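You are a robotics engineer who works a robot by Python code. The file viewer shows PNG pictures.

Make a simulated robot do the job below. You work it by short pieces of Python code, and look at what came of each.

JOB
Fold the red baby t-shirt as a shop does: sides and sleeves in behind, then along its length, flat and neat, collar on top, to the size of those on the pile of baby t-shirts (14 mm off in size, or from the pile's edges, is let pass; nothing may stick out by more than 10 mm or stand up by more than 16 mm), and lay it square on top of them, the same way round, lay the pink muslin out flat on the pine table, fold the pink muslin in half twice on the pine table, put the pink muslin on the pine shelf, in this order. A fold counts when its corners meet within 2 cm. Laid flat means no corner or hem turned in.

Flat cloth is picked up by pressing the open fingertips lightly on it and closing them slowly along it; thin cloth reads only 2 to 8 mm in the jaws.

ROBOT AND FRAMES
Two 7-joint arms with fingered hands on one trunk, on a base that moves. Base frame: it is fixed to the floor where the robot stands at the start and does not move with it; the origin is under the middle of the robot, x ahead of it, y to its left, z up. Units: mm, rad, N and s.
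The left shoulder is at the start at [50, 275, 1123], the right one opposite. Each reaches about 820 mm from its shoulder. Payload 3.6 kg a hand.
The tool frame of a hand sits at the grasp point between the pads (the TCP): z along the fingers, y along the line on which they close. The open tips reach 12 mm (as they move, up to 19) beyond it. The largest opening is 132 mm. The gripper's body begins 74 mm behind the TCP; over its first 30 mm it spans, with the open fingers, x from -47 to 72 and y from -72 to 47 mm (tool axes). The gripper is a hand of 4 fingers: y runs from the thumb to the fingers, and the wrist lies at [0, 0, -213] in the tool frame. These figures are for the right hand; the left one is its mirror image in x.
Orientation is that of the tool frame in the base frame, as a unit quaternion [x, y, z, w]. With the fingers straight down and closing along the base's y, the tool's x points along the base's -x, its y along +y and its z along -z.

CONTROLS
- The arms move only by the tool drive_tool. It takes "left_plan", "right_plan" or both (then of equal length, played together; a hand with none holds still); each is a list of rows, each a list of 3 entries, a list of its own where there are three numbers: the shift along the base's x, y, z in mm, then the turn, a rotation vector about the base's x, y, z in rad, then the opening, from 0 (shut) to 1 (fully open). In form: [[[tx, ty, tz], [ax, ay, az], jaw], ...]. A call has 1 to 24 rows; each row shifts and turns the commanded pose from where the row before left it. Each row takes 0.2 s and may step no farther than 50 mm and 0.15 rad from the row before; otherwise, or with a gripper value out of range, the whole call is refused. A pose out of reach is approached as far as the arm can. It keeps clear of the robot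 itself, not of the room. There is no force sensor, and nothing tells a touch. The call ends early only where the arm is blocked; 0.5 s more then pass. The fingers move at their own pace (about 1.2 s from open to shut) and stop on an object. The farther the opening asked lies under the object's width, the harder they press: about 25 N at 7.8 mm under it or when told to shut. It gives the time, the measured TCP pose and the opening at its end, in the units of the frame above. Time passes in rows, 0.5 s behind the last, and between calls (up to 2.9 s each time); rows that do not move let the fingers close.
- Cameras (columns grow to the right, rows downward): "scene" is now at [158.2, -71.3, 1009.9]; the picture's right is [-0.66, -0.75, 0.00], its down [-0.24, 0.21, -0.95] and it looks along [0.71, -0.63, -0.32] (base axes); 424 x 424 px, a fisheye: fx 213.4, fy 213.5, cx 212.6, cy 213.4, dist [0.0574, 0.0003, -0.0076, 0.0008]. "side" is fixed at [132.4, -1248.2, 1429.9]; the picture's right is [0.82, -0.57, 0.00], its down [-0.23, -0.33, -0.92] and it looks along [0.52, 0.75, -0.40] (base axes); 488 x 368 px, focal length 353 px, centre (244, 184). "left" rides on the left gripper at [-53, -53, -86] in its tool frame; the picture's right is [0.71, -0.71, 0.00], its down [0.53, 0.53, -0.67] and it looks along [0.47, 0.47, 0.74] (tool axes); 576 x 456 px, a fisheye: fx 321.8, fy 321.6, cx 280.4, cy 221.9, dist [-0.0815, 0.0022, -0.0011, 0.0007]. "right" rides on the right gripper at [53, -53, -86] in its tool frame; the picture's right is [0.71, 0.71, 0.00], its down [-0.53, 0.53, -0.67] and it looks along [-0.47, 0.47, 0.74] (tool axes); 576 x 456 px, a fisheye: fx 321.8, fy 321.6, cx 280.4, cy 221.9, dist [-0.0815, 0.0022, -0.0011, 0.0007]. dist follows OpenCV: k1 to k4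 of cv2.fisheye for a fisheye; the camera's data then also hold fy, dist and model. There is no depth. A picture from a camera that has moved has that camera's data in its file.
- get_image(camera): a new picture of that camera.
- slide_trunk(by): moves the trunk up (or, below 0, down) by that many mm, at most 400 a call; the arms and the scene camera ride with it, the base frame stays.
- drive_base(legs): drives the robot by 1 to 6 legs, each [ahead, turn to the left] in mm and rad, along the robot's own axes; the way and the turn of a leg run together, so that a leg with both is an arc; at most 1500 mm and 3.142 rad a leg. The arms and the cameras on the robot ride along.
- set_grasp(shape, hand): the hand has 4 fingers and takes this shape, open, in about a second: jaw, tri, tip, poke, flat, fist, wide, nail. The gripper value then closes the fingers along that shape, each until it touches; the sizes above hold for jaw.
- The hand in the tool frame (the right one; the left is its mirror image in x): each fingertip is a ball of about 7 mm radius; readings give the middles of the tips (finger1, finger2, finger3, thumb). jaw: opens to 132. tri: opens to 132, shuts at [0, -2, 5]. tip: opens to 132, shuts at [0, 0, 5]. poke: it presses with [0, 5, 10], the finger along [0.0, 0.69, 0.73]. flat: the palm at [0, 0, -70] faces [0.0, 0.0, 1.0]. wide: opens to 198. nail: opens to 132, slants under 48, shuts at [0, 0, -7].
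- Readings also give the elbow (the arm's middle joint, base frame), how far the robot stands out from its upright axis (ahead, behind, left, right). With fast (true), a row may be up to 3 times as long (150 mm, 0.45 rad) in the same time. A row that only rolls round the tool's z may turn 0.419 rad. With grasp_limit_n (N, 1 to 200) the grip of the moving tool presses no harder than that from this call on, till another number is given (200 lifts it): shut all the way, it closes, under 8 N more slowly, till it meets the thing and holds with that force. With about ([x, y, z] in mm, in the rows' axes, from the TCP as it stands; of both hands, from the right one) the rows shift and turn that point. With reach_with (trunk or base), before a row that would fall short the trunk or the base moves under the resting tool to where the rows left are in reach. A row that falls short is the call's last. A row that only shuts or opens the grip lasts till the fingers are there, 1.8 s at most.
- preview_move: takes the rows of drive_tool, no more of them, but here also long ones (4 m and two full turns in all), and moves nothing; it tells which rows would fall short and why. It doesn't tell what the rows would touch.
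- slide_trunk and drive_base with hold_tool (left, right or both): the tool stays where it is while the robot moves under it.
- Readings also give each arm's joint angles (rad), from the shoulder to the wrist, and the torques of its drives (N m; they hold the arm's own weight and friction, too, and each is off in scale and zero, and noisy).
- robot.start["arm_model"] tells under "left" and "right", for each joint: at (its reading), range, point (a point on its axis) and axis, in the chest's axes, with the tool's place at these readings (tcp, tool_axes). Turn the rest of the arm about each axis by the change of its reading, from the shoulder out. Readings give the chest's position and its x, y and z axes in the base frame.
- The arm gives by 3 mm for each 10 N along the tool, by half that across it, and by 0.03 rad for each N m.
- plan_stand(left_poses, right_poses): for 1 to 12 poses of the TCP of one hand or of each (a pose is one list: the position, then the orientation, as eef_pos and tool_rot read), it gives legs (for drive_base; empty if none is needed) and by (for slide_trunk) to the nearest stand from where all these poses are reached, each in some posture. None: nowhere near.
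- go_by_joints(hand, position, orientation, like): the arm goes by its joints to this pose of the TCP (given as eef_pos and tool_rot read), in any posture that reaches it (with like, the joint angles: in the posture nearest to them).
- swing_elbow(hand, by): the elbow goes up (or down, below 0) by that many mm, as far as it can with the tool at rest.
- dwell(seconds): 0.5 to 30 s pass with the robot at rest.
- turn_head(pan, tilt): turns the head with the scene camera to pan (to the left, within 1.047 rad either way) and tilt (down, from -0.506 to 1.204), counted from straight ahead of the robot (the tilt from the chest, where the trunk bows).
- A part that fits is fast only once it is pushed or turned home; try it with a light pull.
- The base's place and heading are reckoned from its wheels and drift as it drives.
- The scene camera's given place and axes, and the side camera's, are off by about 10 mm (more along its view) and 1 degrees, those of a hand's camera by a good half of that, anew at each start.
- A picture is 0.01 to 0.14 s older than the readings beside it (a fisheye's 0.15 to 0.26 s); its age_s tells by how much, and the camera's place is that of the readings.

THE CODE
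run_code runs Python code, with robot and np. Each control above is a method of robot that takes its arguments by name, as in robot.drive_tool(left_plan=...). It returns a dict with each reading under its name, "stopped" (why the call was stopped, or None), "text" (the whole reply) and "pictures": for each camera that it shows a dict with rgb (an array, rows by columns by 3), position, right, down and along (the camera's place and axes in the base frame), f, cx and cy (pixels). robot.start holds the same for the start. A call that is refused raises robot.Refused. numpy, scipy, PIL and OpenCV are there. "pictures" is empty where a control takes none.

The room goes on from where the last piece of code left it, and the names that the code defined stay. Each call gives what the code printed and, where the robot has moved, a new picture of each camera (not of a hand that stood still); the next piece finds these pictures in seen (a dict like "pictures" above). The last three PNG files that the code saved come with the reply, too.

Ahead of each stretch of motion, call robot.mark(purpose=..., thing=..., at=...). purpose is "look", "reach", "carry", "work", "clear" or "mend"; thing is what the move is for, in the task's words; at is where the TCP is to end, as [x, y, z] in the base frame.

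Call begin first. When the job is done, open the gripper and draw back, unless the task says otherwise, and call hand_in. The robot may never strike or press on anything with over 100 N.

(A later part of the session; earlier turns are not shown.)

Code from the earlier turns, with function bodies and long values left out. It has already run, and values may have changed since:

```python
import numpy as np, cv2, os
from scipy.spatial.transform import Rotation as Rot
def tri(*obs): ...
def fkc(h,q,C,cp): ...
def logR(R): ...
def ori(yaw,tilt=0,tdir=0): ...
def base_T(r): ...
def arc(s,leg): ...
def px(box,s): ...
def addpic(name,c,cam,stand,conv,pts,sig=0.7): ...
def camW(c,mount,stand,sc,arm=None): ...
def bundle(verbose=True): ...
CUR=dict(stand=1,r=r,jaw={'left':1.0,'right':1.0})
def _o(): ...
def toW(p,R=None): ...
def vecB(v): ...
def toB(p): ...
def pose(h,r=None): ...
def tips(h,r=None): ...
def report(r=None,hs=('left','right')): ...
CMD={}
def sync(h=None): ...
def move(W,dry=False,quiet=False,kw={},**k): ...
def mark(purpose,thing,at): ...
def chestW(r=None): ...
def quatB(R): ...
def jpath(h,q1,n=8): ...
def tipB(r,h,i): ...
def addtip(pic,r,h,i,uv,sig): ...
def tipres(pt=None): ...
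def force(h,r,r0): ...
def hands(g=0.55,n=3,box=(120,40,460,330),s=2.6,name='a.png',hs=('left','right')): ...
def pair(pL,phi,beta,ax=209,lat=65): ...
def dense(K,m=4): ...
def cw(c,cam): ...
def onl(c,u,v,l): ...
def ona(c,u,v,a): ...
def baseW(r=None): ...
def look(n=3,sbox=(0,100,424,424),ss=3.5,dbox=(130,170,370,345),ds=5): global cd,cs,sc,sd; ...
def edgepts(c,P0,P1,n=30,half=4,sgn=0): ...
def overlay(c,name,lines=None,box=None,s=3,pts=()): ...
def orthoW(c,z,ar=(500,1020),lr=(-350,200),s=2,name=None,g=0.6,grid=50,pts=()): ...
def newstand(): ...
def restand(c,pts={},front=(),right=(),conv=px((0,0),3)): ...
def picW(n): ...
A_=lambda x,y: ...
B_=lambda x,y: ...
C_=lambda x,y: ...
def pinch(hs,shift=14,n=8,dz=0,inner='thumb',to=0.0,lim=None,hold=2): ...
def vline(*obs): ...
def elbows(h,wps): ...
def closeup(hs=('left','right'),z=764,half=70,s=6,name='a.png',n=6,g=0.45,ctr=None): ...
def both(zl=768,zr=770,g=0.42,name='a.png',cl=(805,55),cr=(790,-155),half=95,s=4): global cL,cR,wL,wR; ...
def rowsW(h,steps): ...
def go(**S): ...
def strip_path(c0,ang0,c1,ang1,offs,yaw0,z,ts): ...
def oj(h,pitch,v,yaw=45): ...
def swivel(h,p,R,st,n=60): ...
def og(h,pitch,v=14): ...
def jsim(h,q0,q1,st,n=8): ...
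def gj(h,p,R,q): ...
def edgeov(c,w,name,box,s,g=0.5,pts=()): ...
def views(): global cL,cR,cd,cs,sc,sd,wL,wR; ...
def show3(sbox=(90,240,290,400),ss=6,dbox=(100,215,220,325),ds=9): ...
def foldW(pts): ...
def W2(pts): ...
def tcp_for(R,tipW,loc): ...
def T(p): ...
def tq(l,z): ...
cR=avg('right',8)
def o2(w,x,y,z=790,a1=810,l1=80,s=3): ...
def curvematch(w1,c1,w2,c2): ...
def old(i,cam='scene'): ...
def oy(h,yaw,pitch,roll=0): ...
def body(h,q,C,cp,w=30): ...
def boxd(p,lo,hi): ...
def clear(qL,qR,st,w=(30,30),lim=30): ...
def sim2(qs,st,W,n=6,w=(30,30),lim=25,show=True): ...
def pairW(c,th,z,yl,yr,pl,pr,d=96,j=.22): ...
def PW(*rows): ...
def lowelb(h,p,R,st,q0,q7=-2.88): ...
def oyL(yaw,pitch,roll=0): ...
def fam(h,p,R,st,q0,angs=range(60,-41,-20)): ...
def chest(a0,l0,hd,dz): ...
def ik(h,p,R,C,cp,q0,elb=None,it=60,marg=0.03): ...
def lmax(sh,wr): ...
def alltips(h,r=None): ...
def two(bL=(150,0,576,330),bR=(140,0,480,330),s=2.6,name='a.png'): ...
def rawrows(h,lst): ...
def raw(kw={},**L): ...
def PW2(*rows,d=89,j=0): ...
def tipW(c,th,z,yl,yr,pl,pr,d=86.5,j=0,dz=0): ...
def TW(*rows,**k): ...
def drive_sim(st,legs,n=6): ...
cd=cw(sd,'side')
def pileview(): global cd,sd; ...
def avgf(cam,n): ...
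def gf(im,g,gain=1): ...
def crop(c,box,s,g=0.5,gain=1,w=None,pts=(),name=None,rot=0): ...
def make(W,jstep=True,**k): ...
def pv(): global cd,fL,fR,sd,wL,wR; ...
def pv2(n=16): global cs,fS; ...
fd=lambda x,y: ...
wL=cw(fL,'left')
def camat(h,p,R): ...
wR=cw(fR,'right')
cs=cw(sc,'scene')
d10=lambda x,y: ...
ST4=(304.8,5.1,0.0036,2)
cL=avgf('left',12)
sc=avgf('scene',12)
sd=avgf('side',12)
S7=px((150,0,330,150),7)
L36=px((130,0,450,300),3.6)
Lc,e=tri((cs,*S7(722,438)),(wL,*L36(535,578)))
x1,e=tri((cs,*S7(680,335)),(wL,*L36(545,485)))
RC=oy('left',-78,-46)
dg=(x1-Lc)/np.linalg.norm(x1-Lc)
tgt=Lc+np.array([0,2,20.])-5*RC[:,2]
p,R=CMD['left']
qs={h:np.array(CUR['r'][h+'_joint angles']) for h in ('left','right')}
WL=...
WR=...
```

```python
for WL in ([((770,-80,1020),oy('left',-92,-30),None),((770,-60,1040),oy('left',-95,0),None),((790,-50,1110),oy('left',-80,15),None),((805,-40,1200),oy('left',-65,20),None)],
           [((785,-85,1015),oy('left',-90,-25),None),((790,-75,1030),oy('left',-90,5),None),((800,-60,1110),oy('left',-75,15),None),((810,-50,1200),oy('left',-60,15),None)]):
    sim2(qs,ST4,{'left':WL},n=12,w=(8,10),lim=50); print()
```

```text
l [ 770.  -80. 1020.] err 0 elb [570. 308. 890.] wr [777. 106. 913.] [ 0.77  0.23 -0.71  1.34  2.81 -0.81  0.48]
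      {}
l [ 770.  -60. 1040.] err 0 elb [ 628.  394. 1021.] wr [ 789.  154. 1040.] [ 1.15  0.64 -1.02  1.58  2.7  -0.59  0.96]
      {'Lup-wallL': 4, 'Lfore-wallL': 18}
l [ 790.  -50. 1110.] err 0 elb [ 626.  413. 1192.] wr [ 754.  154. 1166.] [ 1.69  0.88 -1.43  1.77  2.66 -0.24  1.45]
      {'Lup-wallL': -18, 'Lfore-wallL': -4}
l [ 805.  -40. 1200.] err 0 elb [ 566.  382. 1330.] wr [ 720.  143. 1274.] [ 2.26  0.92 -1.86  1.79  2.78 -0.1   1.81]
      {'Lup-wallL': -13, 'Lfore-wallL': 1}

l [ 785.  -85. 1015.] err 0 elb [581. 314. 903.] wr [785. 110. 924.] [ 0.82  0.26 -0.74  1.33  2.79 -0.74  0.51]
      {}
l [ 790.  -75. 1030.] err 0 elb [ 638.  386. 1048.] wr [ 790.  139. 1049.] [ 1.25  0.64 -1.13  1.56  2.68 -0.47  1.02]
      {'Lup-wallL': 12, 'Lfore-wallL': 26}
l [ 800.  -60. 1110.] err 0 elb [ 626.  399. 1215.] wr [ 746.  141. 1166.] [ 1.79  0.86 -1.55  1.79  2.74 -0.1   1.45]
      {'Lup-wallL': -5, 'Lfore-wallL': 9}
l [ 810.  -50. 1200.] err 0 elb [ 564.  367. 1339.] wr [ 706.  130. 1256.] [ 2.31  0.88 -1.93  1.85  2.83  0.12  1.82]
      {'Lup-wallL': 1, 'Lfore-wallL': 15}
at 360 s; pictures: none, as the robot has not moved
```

```python
P1=((778,-55,1040),oy('left',-85,-28),None)
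q1=sim2(qs,ST4,{'left':[P1]},n=12,w=(8,10),lim=50)
```

```text
l [ 778.  -55. 1040.] err 0 elb [565. 341. 891.] wr [762. 134. 939.] [ 0.74  0.33 -0.7   1.52  2.8  -0.61  0.5 ]
      {'Lup-table': 49}
at 360 s; pictures: none, as the robot has not moved
```

```python
F=fam('left',P1[0],P1[1],ST4,q1['left'],range(40,-21,-10))
for x in F: print(x)
for ang in (20,10):
    q=[x[2] for x in F if x[0]==ang][0]; print('from',ang)
    sim2({'left':q,'right':qs['right']},ST4,{'left':[((785,-40,1060),oy('left',-78,-5),None),((800,-30,1120),oy('left',-68,15),None),((810,-20,1200),oy('left',-58,20),None)]},n=12,w=(8,10),lim=50)
```

```text
(40, array([549., 318., 871.]), array([ 0.68,  0.23, -0.56,  1.52,  2.52, -0.67,  0.69]))
(30, array([534., 293., 857.]), array([ 0.62,  0.13, -0.43,  1.52,  2.29, -0.76,  0.84]))
(20, array([520., 265., 848.]), array([ 0.58,  0.02, -0.31,  1.51,  2.1 , -0.86,  0.94]))
(10, array([508., 235., 844.]), array([ 0.55, -0.1 , -0.19,  1.51,  1.93, -0.97,  1.01]))
(0, array([497., 205., 845.]), array([ 0.54, -0.21, -0.06,  1.51,  1.79, -1.09,  1.05]))
(-10, array([488., 174., 852.]), array([ 0.54, -0.33,  0.07,  1.51,  1.65, -1.22,  1.07]))
(-20, array([486., 163., 855.]), array([ 0.54, -0.37,  0.12,  1.51,  1.61, -1.26,  1.07]))
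from 20
l [ 785.  -40. 1060.] err 0 elb [576. 370. 912.] wr [ 741.  169. 1041.] [ 0.78  0.42 -0.55  1.8   1.65 -0.57  1.7 ]
      {'Lup-table': 44, 'Lup-wallL': 28, 'Lfore-wallL': 42}
l [ 800.  -30. 1120.] err 0 elb [ 630.  388. 1020.] wr [ 722.  162. 1176.] [ 1.12  0.59 -0.59  1.89  1.22 -0.86  2.48]
      {'Lup-wallL': 7, 'Lfore-wallL': 21}
l [ 810.  -20. 1200.] err 0 elb [ 649.  373. 1096.] wr [ 703.  151. 1274.] [ 1.37  0.61 -0.56  1.85  1.16 -1.09  2.75]
      {'Lup-wallL': 11, 'Lfore-wallL': 25}
from 10
l [ 785.  -40. 1060.] err 0 elb [554. 316. 875.] wr [ 741.  169. 1041.] [ 0.69  0.2  -0.33  1.8   1.47 -0.83  1.7 ]
      {'Lup-table': 44}
l [ 800.  -30. 1120.] err 0 elb [621. 332. 964.] wr [ 722.  162. 1176.] [ 1.    0.34 -0.35  1.89  1.11 -1.13  2.34]
      {}
l [ 810.  -20. 1200.] err 0 elb [ 653.  320. 1044.] wr [ 703.  151. 1274.] [ 1.26  0.38 -0.32  1.84  1.01 -1.34  2.61]
      {}
at 360 s; pictures: none, as the robot has not moved
```

```python
mark('work','pink muslin',(810,-60,1200))
move({'left':[((778,-110,1034),oy('left',-80,-40),None),((778,-62,1040),oy('left',-82,-28),None)],'right':[((795,-150,1290),oy('right',-14,24,-90),None),((792,-185,1245),oy('right',-6,26,-80),None)]},step=30)
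r=robot.swing_elbow(hand='left',by=-90); CUR['r']=r; report(r,('left',)); print(r['text'][:300])
qs={h:np.array(CUR['r'][h+'_joint angles']) for h in ('left','right')}
sim2(qs,ST4,{'left':[((788,-62,1062),oy('left',-76,-5),None),((803,-62,1120),oy('left',-66,15),None),((812,-60,1200),oy('left',-56,20),None)]},n=12,w=(8,10),lim=50);
```

```text
t 361.8 stopped None
left tcp [ 776.9  -61.8 1040.9] z [ 0.13 -0.87  0.47] y [ 0.75 -0.23 -0.62] w 0.0 elb [540. 311. 870.] q [ 0.65  0.21 -0.56  1.56  2.48 -0.61  0.68]
    tips [[0.3, 9.1, 7.8], [0.2, -4.3, 8.0]] tq [10.01 -0.5   3.09  3.44  0.36 -0.2  -0.01]
right tcp [ 790.7 -185.3 1244.3] z [ 0.89 -0.09 -0.44] y [-0.42 -0.53 -0.73] w 13.2 elb [ 533. -447. 1325.] q [ 2.2   1.2  -1.41  2.16  1.18 -1.52 -2.19]
    tips [[0.4, 8.2, 3.5], [-0.4, -10.1, 2.8]] tq [ 9.11  0.05  4.75 -3.24 -0.68  0.08  0.06]
t 362.9 stopped None
left tcp [ 777.1  -61.6 1039.8] z [ 0.13 -0.87  0.47] y [ 0.75 -0.23 -0.62] w 0.0 elb [518. 274. 852.] q [ 0.57  0.06 -0.4   1.56  2.17 -0.73  0.86]
    tips [[0.3, 9.1, 7.8], [0.2, -4.3, 8.0]] tq [ 9.83 -1.12  1.35  4.    0.41 -0.02 -0.02]
t: 362.9
left_eef_pos: [607.3, -490.4, 1039.8]
left_tool_rot: [-0.298, -0.417, 0.847, -0.139]
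left_gripper_width: 0.0
left_shape: jaw
left_fingertips: [[-8.3, -0.7, 5.8], [0.3, 9.1, 7.8], [6.2, 0.4, 9.9], [0.2, -4.3, 8.0]]
left_joint angles: [0.574, 0.063, -0.396, 1.557, 2.169, -0.735, 0.859]
left_j
l [ 788.  -62. 1062.] err 0 elb [605. 393. 968.] wr [ 736.  146. 1043.] [ 0.96  0.57 -0.82  1.8   1.73 -0.26  1.78]
      {'Lup-table': 45, 'Lup-wallL': 5, 'Lfore-wallL': 19}
l [ 803.  -62. 1120.] err 0 elb [ 642.  387. 1071.] wr [ 719.  128. 1176.] [ 1.29  0.65 -0.83  1.86  1.13 -0.68  2.71]
      {'Lup-wallL': -9, 'Lfore-wallL': 5}
l [ 812.  -60. 1200.] err 0 elb [ 653.  361. 1142.] wr [ 699.  107. 1274.] [ 1.53  0.64 -0.78  1.8   1.11 -0.95  2.94]
      {'Lup-wallL': 15, 'Lfore-wallL': 29}
at 363 s; pictures: scene, right, left, side
```

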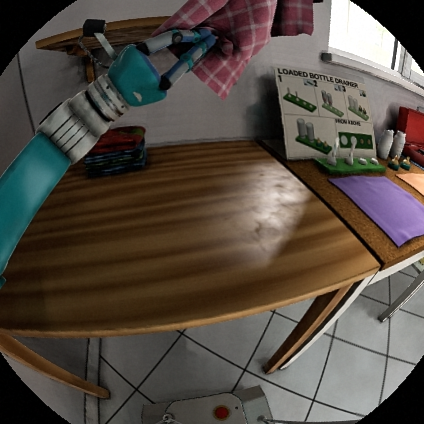

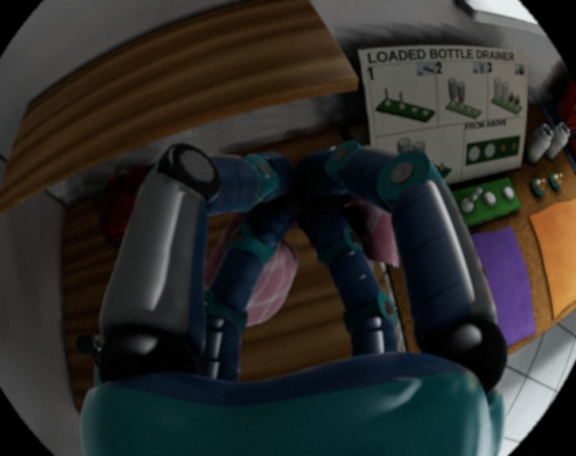

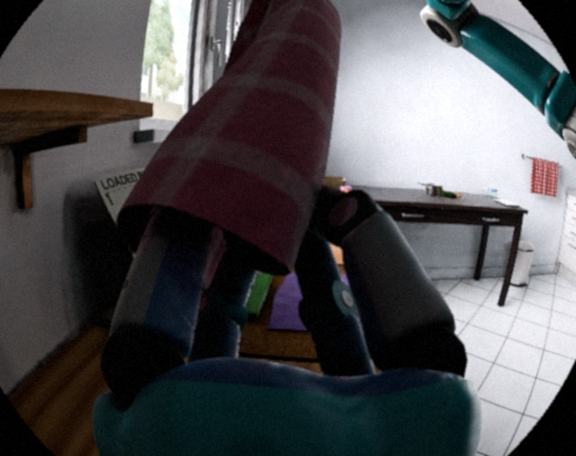

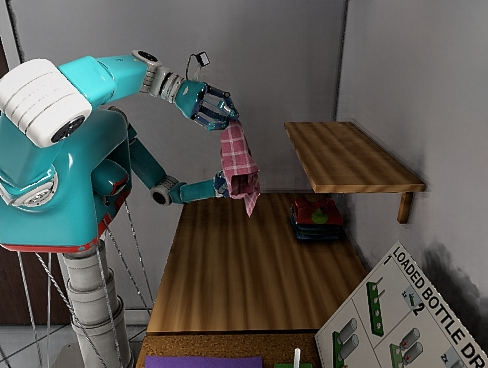

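```python
def simq(h,q,st,W,n=8):
    C,cp=chest(*st); q=np.array(q,float); x0,R0=fkc(h,q,C,cp)[:2]; EL=[]; QS=[]; E=0; WRs=[]
    for w in W:
        p=np.array(w[0],float); R=w[1]
        for i in range(1,n+1):
            q,e,pts=ik(h,x0+(p-x0)*i/n,Rot.from_rotvec(logR(R@R0.T)*i/n).as_matrix()@R0,C,cp,q,it=12); E=max(E,e); EL.append(pts[3]); QS.append(q); WRs.append(pts[5])
        x0,R0=p,R
    return np.array(EL),np.array(QS),E,np.array(WRs)
res=[]
for a1 in (790,850):
  for y1 in (-80,-95,-105):
    for r1 in (0,-25,-45):
      for l1 in (-60,-20):
        W=[((a1,l1,1045),oy('left',y1,-15,r1*.6)),((a1,l1,1080),oy('left',y1,10,r1)),((820,-50,1200),oy('left',-65,20,r1))]
        EL,QS,E,_=simq('left',qs['left'],ST4,W); res.append((EL[:,1].max().round(),a1,y1,r1,l1,round(E,1),QS[:,5].max().round(2),QS[-1].round(2)))
res.sort(key=lambda x:x[0])
for x in res[:14]: print(x)
```

```text
(np.float64(383.0), 850, -105, 0, -60, np.float64(0.0), np.float64(-0.75), array([ 1.56,  0.73, -0.87,  1.7 ,  1.45, -0.77,  2.62]))
(np.float64(384.0), 850, -95, 0, -60, np.float64(0.0), np.float64(-0.72), array([ 1.57,  0.73, -0.88,  1.7 ,  1.46, -0.76,  2.62]))
(np.float64(384.0), 850, -105, 0, -20, np.float64(0.0), np.float64(-0.76), array([ 1.55,  0.72, -0.86,  1.7 ,  1.45, -0.78,  2.62]))
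(np.float64(385.0), 790, -105, 0, -60, np.float64(0.0), np.float64(-0.74), array([ 1.56,  0.73, -0.87,  1.7 ,  1.45, -0.77,  2.62]))
(np.float64(387.0), 850, -95, 0, -20, np.float64(0.0), np.float64(-0.74), array([ 1.56,  0.73, -0.86,  1.7 ,  1.45, -0.77,  2.62]))
(np.float64(388.0), 790, -95, 0, -60, np.float64(0.0), np.float64(-0.7), array([ 1.57,  0.74, -0.88,  1.7 ,  1.46, -0.76,  2.62]))
(np.float64(388.0), 850, -80, 0, -60, np.float64(0.0), np.float64(-0.6), array([ 1.59,  0.75, -0.92,  1.7 ,  1.48, -0.73,  2.63]))
(np.float64(389.0), 850, -105, -25, -60, np.float64(0.0), np.float64(-0.65), array([ 1.36,  0.47, -0.49,  1.69,  1.23, -1.11,  2.96]))
(np.float64(390.0), 790, -105, 0, -20, np.float64(0.0), np.float64(-0.76), array([ 1.55,  0.72, -0.86,  1.7 ,  1.45, -0.78,  2.62]))
(np.float64(392.0), 850, -95, -25, -60, np.float64(0.0), np.float64(-0.61), array([ 1.35,  0.46, -0.47,  1.69,  1.22, -1.13,  2.95]))
(np.float64(393.0), 850, -105, -25, -20, np.float64(0.0), np.float64(-0.66), array([ 1.36,  0.48, -0.49,  1.69,  1.23, -1.11,  2.96]))
(np.float64(394.0), 850, -105, -45, -60, np.float64(0.0), np.float64(-0.17), array([ 2.16,  0.89, -1.74,  1.71,  2.37, -0.17,  2.95]))
(np.float64(395.0), 790, -105, -25, -60, np.float64(0.0), np.float64(-0.61), array([ 1.35,  0.45, -0.47,  1.69,  1.22, -1.13,  2.95]))
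(np.float64(396.0), 850, -95, -25, -20, np.float64(0.0), np.float64(-0.63), array([ 1.36,  0.47, -0.48,  1.69,  1.23, -1.12,  2.96]))
at 363 s; pictures: none, as the robot has not moved
```

```python
res=[]
for a1 in (790,850):
  for y1 in (-85,-100):
    for r1 in (0,20,45):
      for l1,l2 in ((-60,-50),(-100,-100),(-60,-110)):
        W=[((a1,l1,1045),oy('left',y1,-15,r1*.6)),((a1,l1,1080),oy('left',y1,10,r1)),((820,l2,1200),oy('left',-60,20,r1))]
        EL,QS,E,_=simq('left',qs['left'],ST4,W); res.append((int(EL[:,1].max()),a1,y1,r1,l1,l2,round(E,1),EL[15].round(),EL[-1].round(),QS[-1].round(2)))
res.sort(key=lambda x:x[0])
for x in res[:16]: print(x)
print((oy('left',-90,0,45)@np.array([-53,-53,-86.])).round(),(oy('left',-90,0,0)@np.array([-53,-53,-86.])).round())
```

```text
(327, 850, -100, 45, -100, -100, np.float64(0.0), array([ 652.,  256., 1036.]), array([ 661.,  323., 1136.]), array([ 1.55,  0.51, -0.77,  1.65,  1.14, -0.93,  2.02]))
(328, 850, -100, 45, -60, -110, np.float64(0.0), array([ 650.,  286., 1024.]), array([ 662.,  312., 1134.]), array([ 1.55,  0.48, -0.76,  1.63,  1.12, -0.94,  2.02]))
(329, 850, -85, 45, -100, -100, np.float64(0.0), array([ 643.,  300., 1006.]), array([ 661.,  320., 1130.]), array([ 1.53,  0.49, -0.75,  1.65,  1.13, -0.95,  2.01]))
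(330, 790, -100, 45, -100, -100, np.float64(0.0), array([640., 293., 996.]), array([ 662.,  319., 1128.]), array([ 1.53,  0.49, -0.74,  1.65,  1.12, -0.96,  2.  ]))
(337, 790, -100, 45, -60, -110, np.float64(0.0), array([634., 321., 988.]), array([ 663.,  308., 1127.]), array([ 1.53,  0.46, -0.73,  1.63,  1.1 , -0.97,  2.  ]))
(338, 850, -100, 20, -100, -100, np.float64(0.0), array([ 653.,  261., 1040.]), array([ 657.,  333., 1158.]), array([ 1.61,  0.57, -0.87,  1.65,  1.19, -0.84,  2.51]))
(339, 790, -85, 45, -100, -100, np.float64(0.0), array([634., 333., 993.]), array([ 662.,  317., 1125.]), array([ 1.52,  0.48, -0.72,  1.65,  1.12, -0.97,  2.  ]))
(339, 850, -85, 45, -60, -110, np.float64(0.0), array([637., 329., 998.]), array([ 663.,  309., 1129.]), array([ 1.54,  0.46, -0.74,  1.63,  1.11, -0.96,  2.01]))
(339, 850, -100, 20, -60, -110, np.float64(0.0), array([ 651.,  292., 1030.]), array([ 659.,  323., 1157.]), array([ 1.61,  0.54, -0.87,  1.63,  1.17, -0.85,  2.51]))
(341, 850, -85, 20, -100, -100, np.float64(0.0), array([ 646.,  309., 1017.]), array([ 658.,  332., 1156.]), array([ 1.6 ,  0.57, -0.86,  1.65,  1.19, -0.85,  2.5 ]))
(342, 790, -100, 20, -100, -100, np.float64(0.0), array([ 643.,  302., 1006.]), array([ 658.,  331., 1154.]), array([ 1.6 ,  0.56, -0.85,  1.65,  1.18, -0.86,  2.5 ]))
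(345, 850, -100, 0, -100, -100, np.float64(0.0), array([ 655.,  266., 1045.]), array([ 652.,  341., 1181.]), array([ 1.68,  0.62, -0.98,  1.66,  1.23, -0.76,  2.9 ]))
(347, 850, -100, 0, -60, -110, np.float64(0.0), array([ 653.,  297., 1035.]), array([ 654.,  331., 1179.]), array([ 1.68,  0.59, -0.97,  1.63,  1.21, -0.77,  2.9 ]))
(350, 790, -100, 20, -60, -110, np.float64(0.0), array([637., 331., 998.]), array([ 660.,  321., 1152.]), array([ 1.6 ,  0.53, -0.85,  1.63,  1.16, -0.87,  2.5 ]))
(350, 850, -85, 0, -100, -100, np.float64(0.0), array([ 649.,  316., 1027.]), array([ 651.,  342., 1184.]), array([ 1.69,  0.63, -1.  ,  1.66,  1.24, -0.74,  2.91]))
(351, 850, -85, 20, -60, -110, np.float64(0.0), array([ 640.,  338., 1009.]), array([ 660.,  322., 1154.]), array([ 1.6 ,  0.53, -0.85,  1.63,  1.16, -0.86,  2.5 ]))
[-53.  86.  53.] [-0. 86. 75.]
at 363 s; pictures: none, as the robot has not moved
```

```python
WL=[((825,-85,1048),oy('left',-92,-15,27),None),((830,-80,1090),oy('left',-90,10,45),None),((820,-70,1205),oy('left',-60,20,45),None)]
WR=[((800,-255,1225),oy('right',0,27,-70),None),((795,-305,1190),oy('right',8,28,-55),None),((785,-315,1140),oy('right',18,30,-40),None)]
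sim2(qs,ST4,{'right':WR,'left':WL},n=10,w=(8,10),lim=50)
move({'left':WL[:2],'right':WR[:2]},step=30,rstep=.12)
qs={h:np.array(CUR['r'][h+'_joint angles']) for h in ('left','right')}
EL,QS,E,_=simq('left',qs['left'],ST4,WL[2:]); print(EL[:,1].max())
if EL[:,1].max()<368: move({'left':WL[2:],'right':WR[2:]},step=30,rstep=.12)
```

```text
r [ 800. -255. 1225.] err 0 elb [ 481. -511. 1279.] wr [ 608. -255. 1322.] [ 2.07  1.48 -1.39  2.21  1.19 -1.28 -2.27]
l [ 825.  -85. 1048.] err 0 elb [594. 268. 917.] wr [832. 122. 992.] [ 0.89  0.1  -0.36  1.22  2.1  -0.96  0.57]
      {'Lup-table': 47}
r [ 795. -305. 1190.] err 0 elb [ 424. -550. 1245.] wr [ 607. -331. 1291.] [ 1.94  1.72 -1.41  2.26  1.25 -0.99 -2.26]
l [ 830.  -80. 1090.] err 0 elb [ 641.  313. 1004.] wr [ 830.  132. 1127.] [ 1.15  0.34 -0.53  1.35  1.84 -0.97  0.8 ]
      {}
r [ 785. -315. 1140.] err 0 elb [ 391. -563. 1227.] wr [ 608. -372. 1247.] [ 1.83  1.84 -1.47  2.29  1.34 -0.73 -2.25]
l [ 820.  -70. 1205.] err 0 elb [ 658.  344. 1127.] wr [ 719.  105. 1279.] [ 1.5   0.56 -0.7   1.7   1.18 -0.97  1.97]
      {'Lup-wallL': 49}
t 365.6 stopped None
left tcp [ 828.9  -79.7 1090.4] z [ 0.   -0.99 -0.17] y [ 1.  0. -0.] w 0.0 elb [ 641.  311. 1003.] q [ 1.14  0.34 -0.52  1.38  1.81 -0.97  0.81]
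    tips [[0.5, 7.5, 8.3], [0.2, -4.3, 8.0]] tq [13.53  2.84  4.27  2.49  0.32  0.47  0.07]
right tcp [ 794.2 -305.3 1189.1] z [ 0.88  0.13 -0.46] y [-0.43 -0.24 -0.87] w 13.2 elb [ 426. -555. 1249.] q [ 1.91  1.73 -1.38  2.29  1.21 -0.98 -2.23]
    tips [[0.4, 8.2, 3.5], [-0.4, -10.1, 2.8]] tq [ 6.4  -0.44  5.71 -2.75 -0.53  0.44 -0.03]
347.1726560718927
t 367.3 stopped None
left tcp [ 819.7  -68.9 1206. ] z [ 0.47 -0.81 -0.34] y [ 0.86  0.5  -0.  ] w 0.0 elb [ 661.  340. 1122.] q [ 1.47  0.55 -0.67  1.74  1.14 -1.    1.98]
    tips [[0.5, 7.5, 8.3], [0.2, -4.3, 8.0]] tq [12.96  2.94  5.39 -0.47 -0.31  0.51  0.05]
right tcp [ 783.6 -315.7 1139. ] z [ 0.82  0.27 -0.5 ] y [-0.5  -0.07 -0.86] w 13.2 elb [ 393. -567. 1233.] q [ 1.78  1.85 -1.43  2.32  1.29 -0.72 -2.21]
    tips [[0.4, 8.2, 3.5], [-0.4, -10.1, 2.8]] tq [ 5.58  0.01  5.51 -2.13 -0.35  0.53  0.01]
at 367 s; pictures: scene, right, left, side
```

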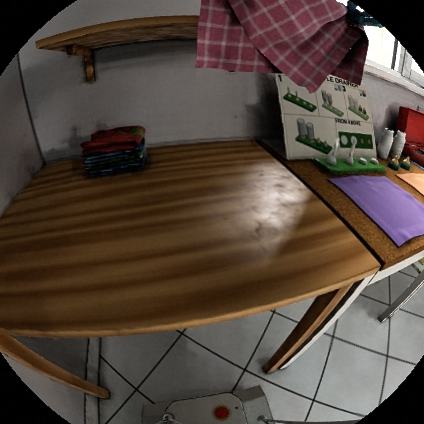

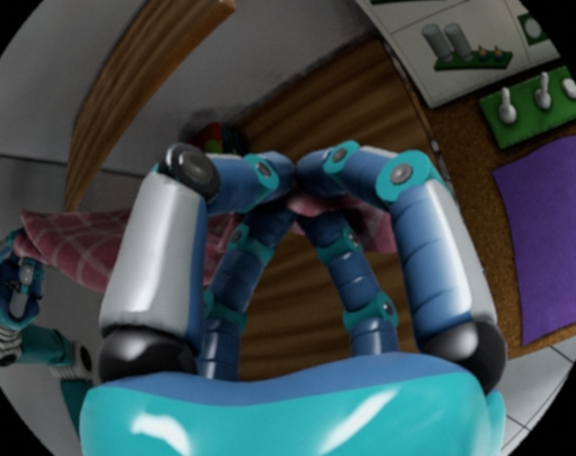

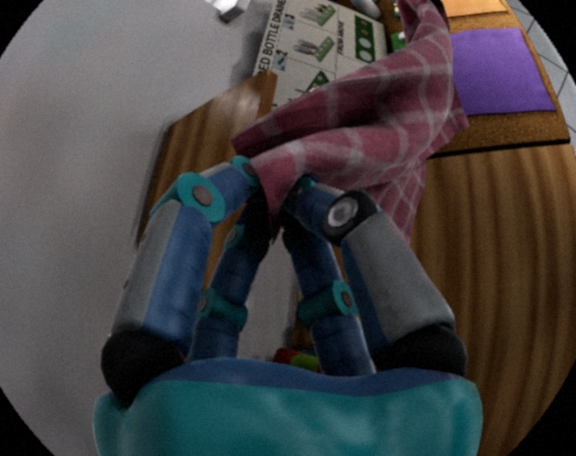

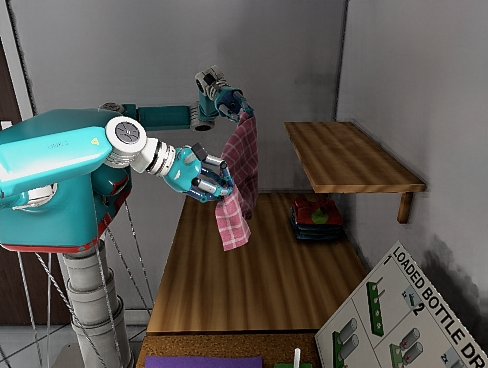

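```python
qs={h:np.array(CUR['r'][h+'_joint angles']) for h in ('left','right')}
WR=[((800,-255,1040),oy('right',30,25,-20),None),((815,-165,965),oy('right',50,15,0),None)]
W2=[((780,-225,930),oy('right',55,8,0),.5)]
sim2(qs,ST4,{'right':WR+W2},n=10,w=(8,10),lim=50)
move({'right':WR},step=35)
p,R=CMD['right']; raw(right=[(p,R,.5)])
move({'right':W2},step=30)
r=robot.dwell(seconds=1.0); CUR['r']=r
views(); crop(sc,(150,0,330,190),6,0.6,1.1,name='b.png'); crop(sd,(195,90,295,270),7,0.6,1.1,name='c.png'); crop(cR,(80,0,500,360),3,0.55,1.3,name='a.png');
```

```text
r [ 800. -255. 1040.] err 0 elb [ 442. -561. 1198.] wr [ 631. -352. 1131.] [ 1.46  1.68 -1.47  2.33  0.65 -0.43 -1.5 ]
      {}
r [ 815. -165.  965.] err 0 elb [ 506. -545. 1087.] wr [ 681. -324. 1021.] [ 0.96  1.33 -1.14  2.11  0.2  -0.14 -1.14]
      {}
r [ 780. -225.  930.] err 0 elb [ 436. -568. 1037.] wr [ 658. -399.  960.] [ 0.46  1.35 -0.78  2.02  0.1   0.23 -1.25]
      {}
t 371.2 stopped None
right tcp [ 813.5 -165.2  963.8] z [ 0.62  0.74 -0.26] y [-0.66  0.32 -0.68] w 13.2 elb [ 510. -546. 1090.] q [ 0.95  1.32 -1.15  2.12  0.05 -0.15 -1.01]
    tips [[0.4, 9.6, 2.6], [-0.4, -10.1, 2.8]] tq [ 9.87  6.53  6.22  0.94  0.07  0.2  -0.09]
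t 372.2 stopped None
right tcp [ 813.4 -165.4  963.8] z [ 0.62  0.74 -0.26] y [-0.66  0.32 -0.68] w 65.1 elb [ 510. -546. 1090.] q [ 0.95  1.32 -1.15  2.12  0.06 -0.15 -1.01]
    tips [[0.2, 40.1, 6.3], [0.3, -39.9, 5.8]] tq [ 9.65  6.56  6.3   0.53 -0.06  0.26 -0.09]
t 373.7 stopped None
right tcp [ 778.3 -225.2  929. ] z [ 0.57  0.81 -0.14] y [-0.63  0.32 -0.7 ] w 65.4 elb [ 433. -568. 1029.] q [ 0.41  1.31 -0.71  2.03 -0.09  0.21 -1.11]
    tips [[0.2, 40.1, 6.3], [0.3, -39.9, 5.8]] tq [ 7.51  8.59  6.19  1.59  0.27  0.18 -0.03]
at 377 s; pictures: scene, right, side, b.png, c.png, a.png
```

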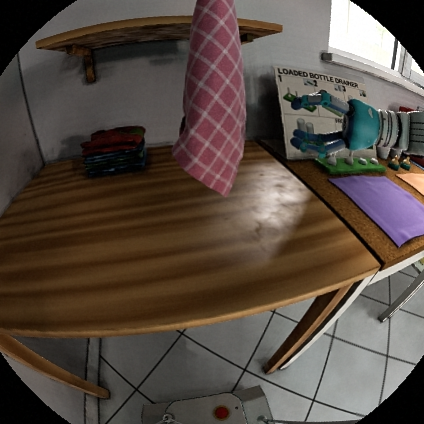

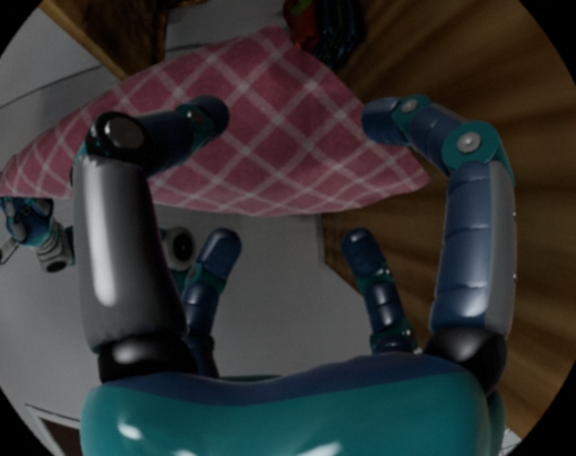

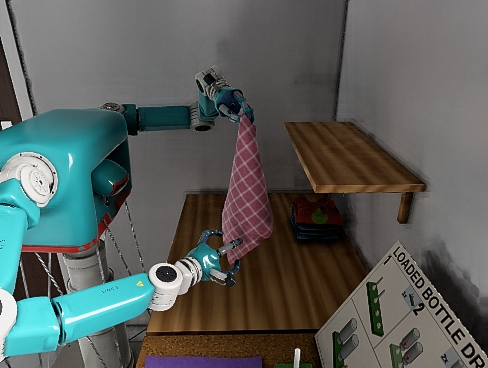

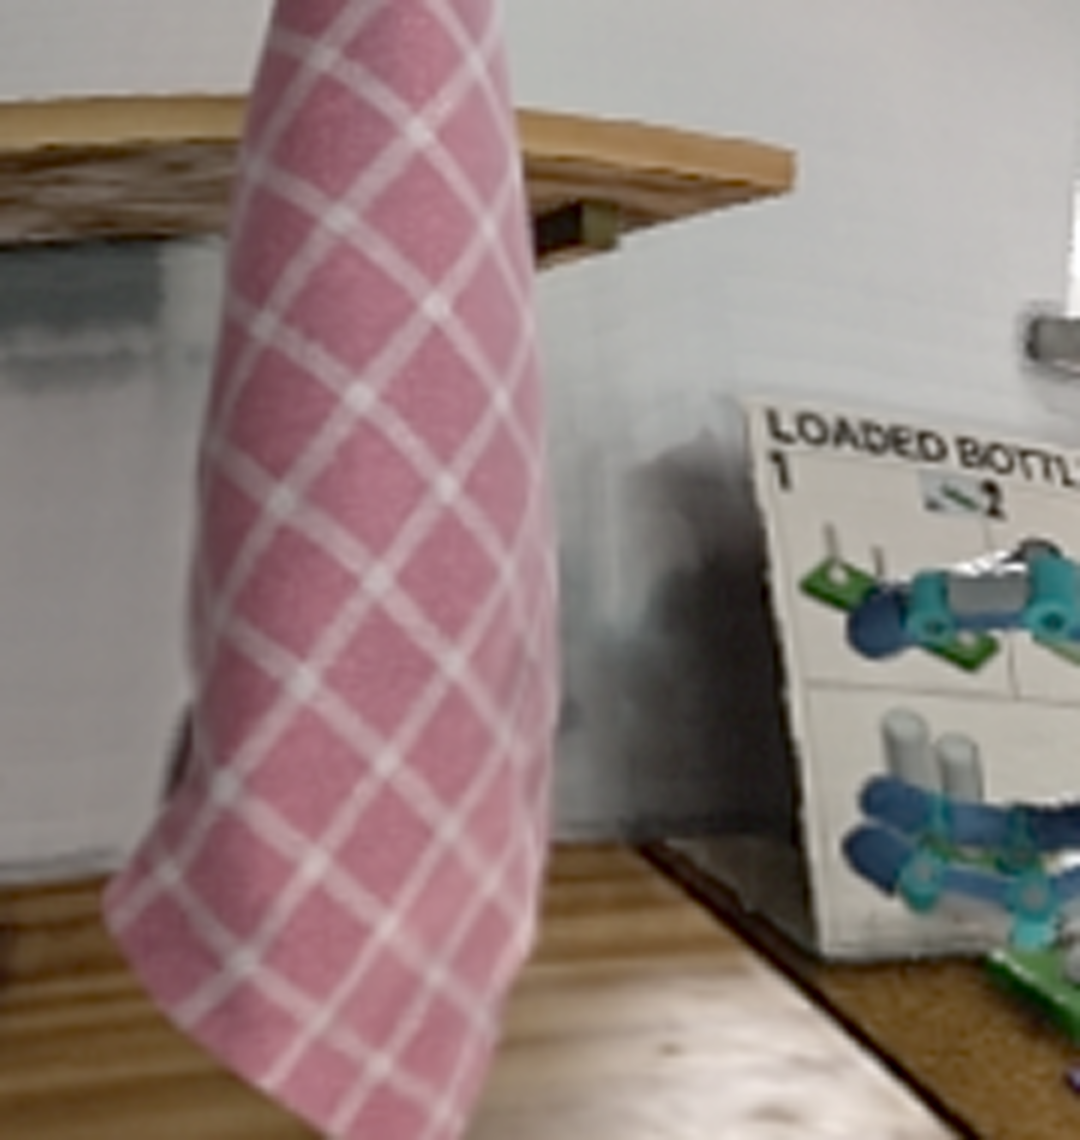

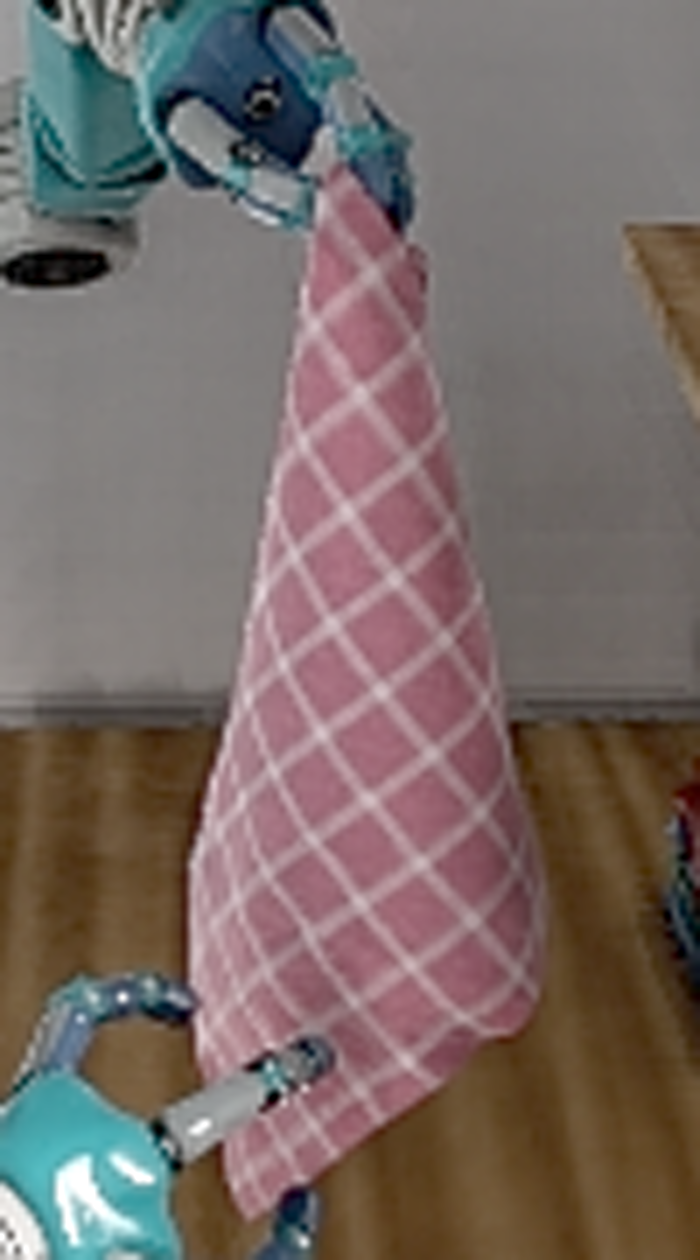

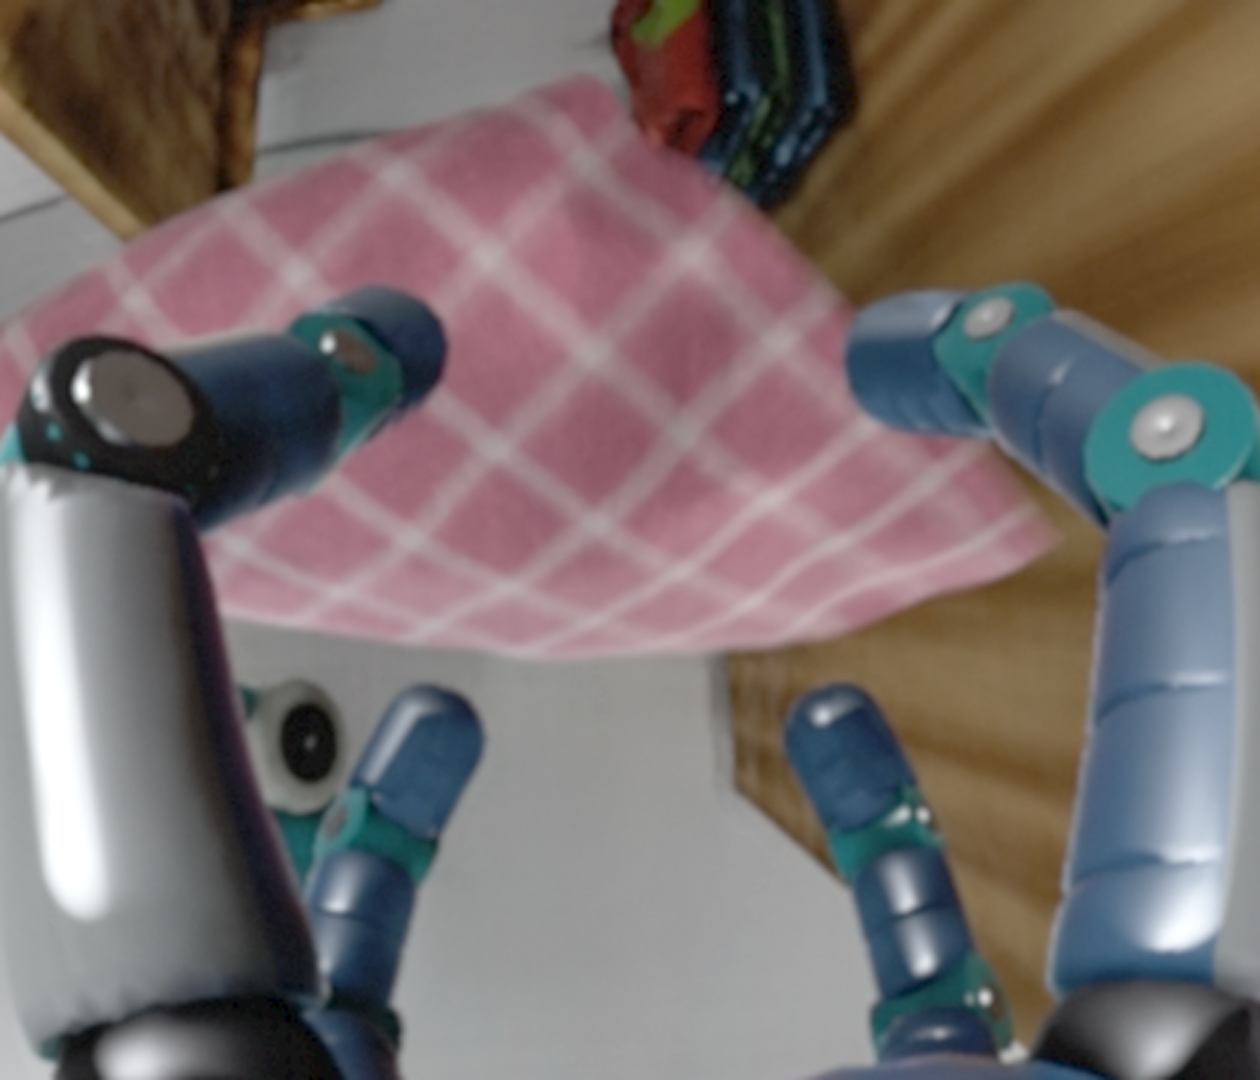

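```python
cL=avgf('left',16); wL=cw(cL,'left'); crop(cL,(200,40,576,420),3.2,0.55,1.3,name='a.png')
print(np.round(wL['position']))
print('low',tri((cs,226,196),(wR,432,180)),'far lobe',tri((cd,*px((195,90,295,270),7)(530,1025)),(wR,278,26)))
crop(sc,(160,90,270,210),9,0.6,1.1,name='b.png');
```

```text
[ 741.  -35. 1286.]
low (array([ 779.62, -104.53,  789.47]), [0.2, 0.2]) far lobe (array([ 879.19, -162.85,  922.07]), [1.7, 1.7])
at 378 s; pictures: a.png, b.png
```

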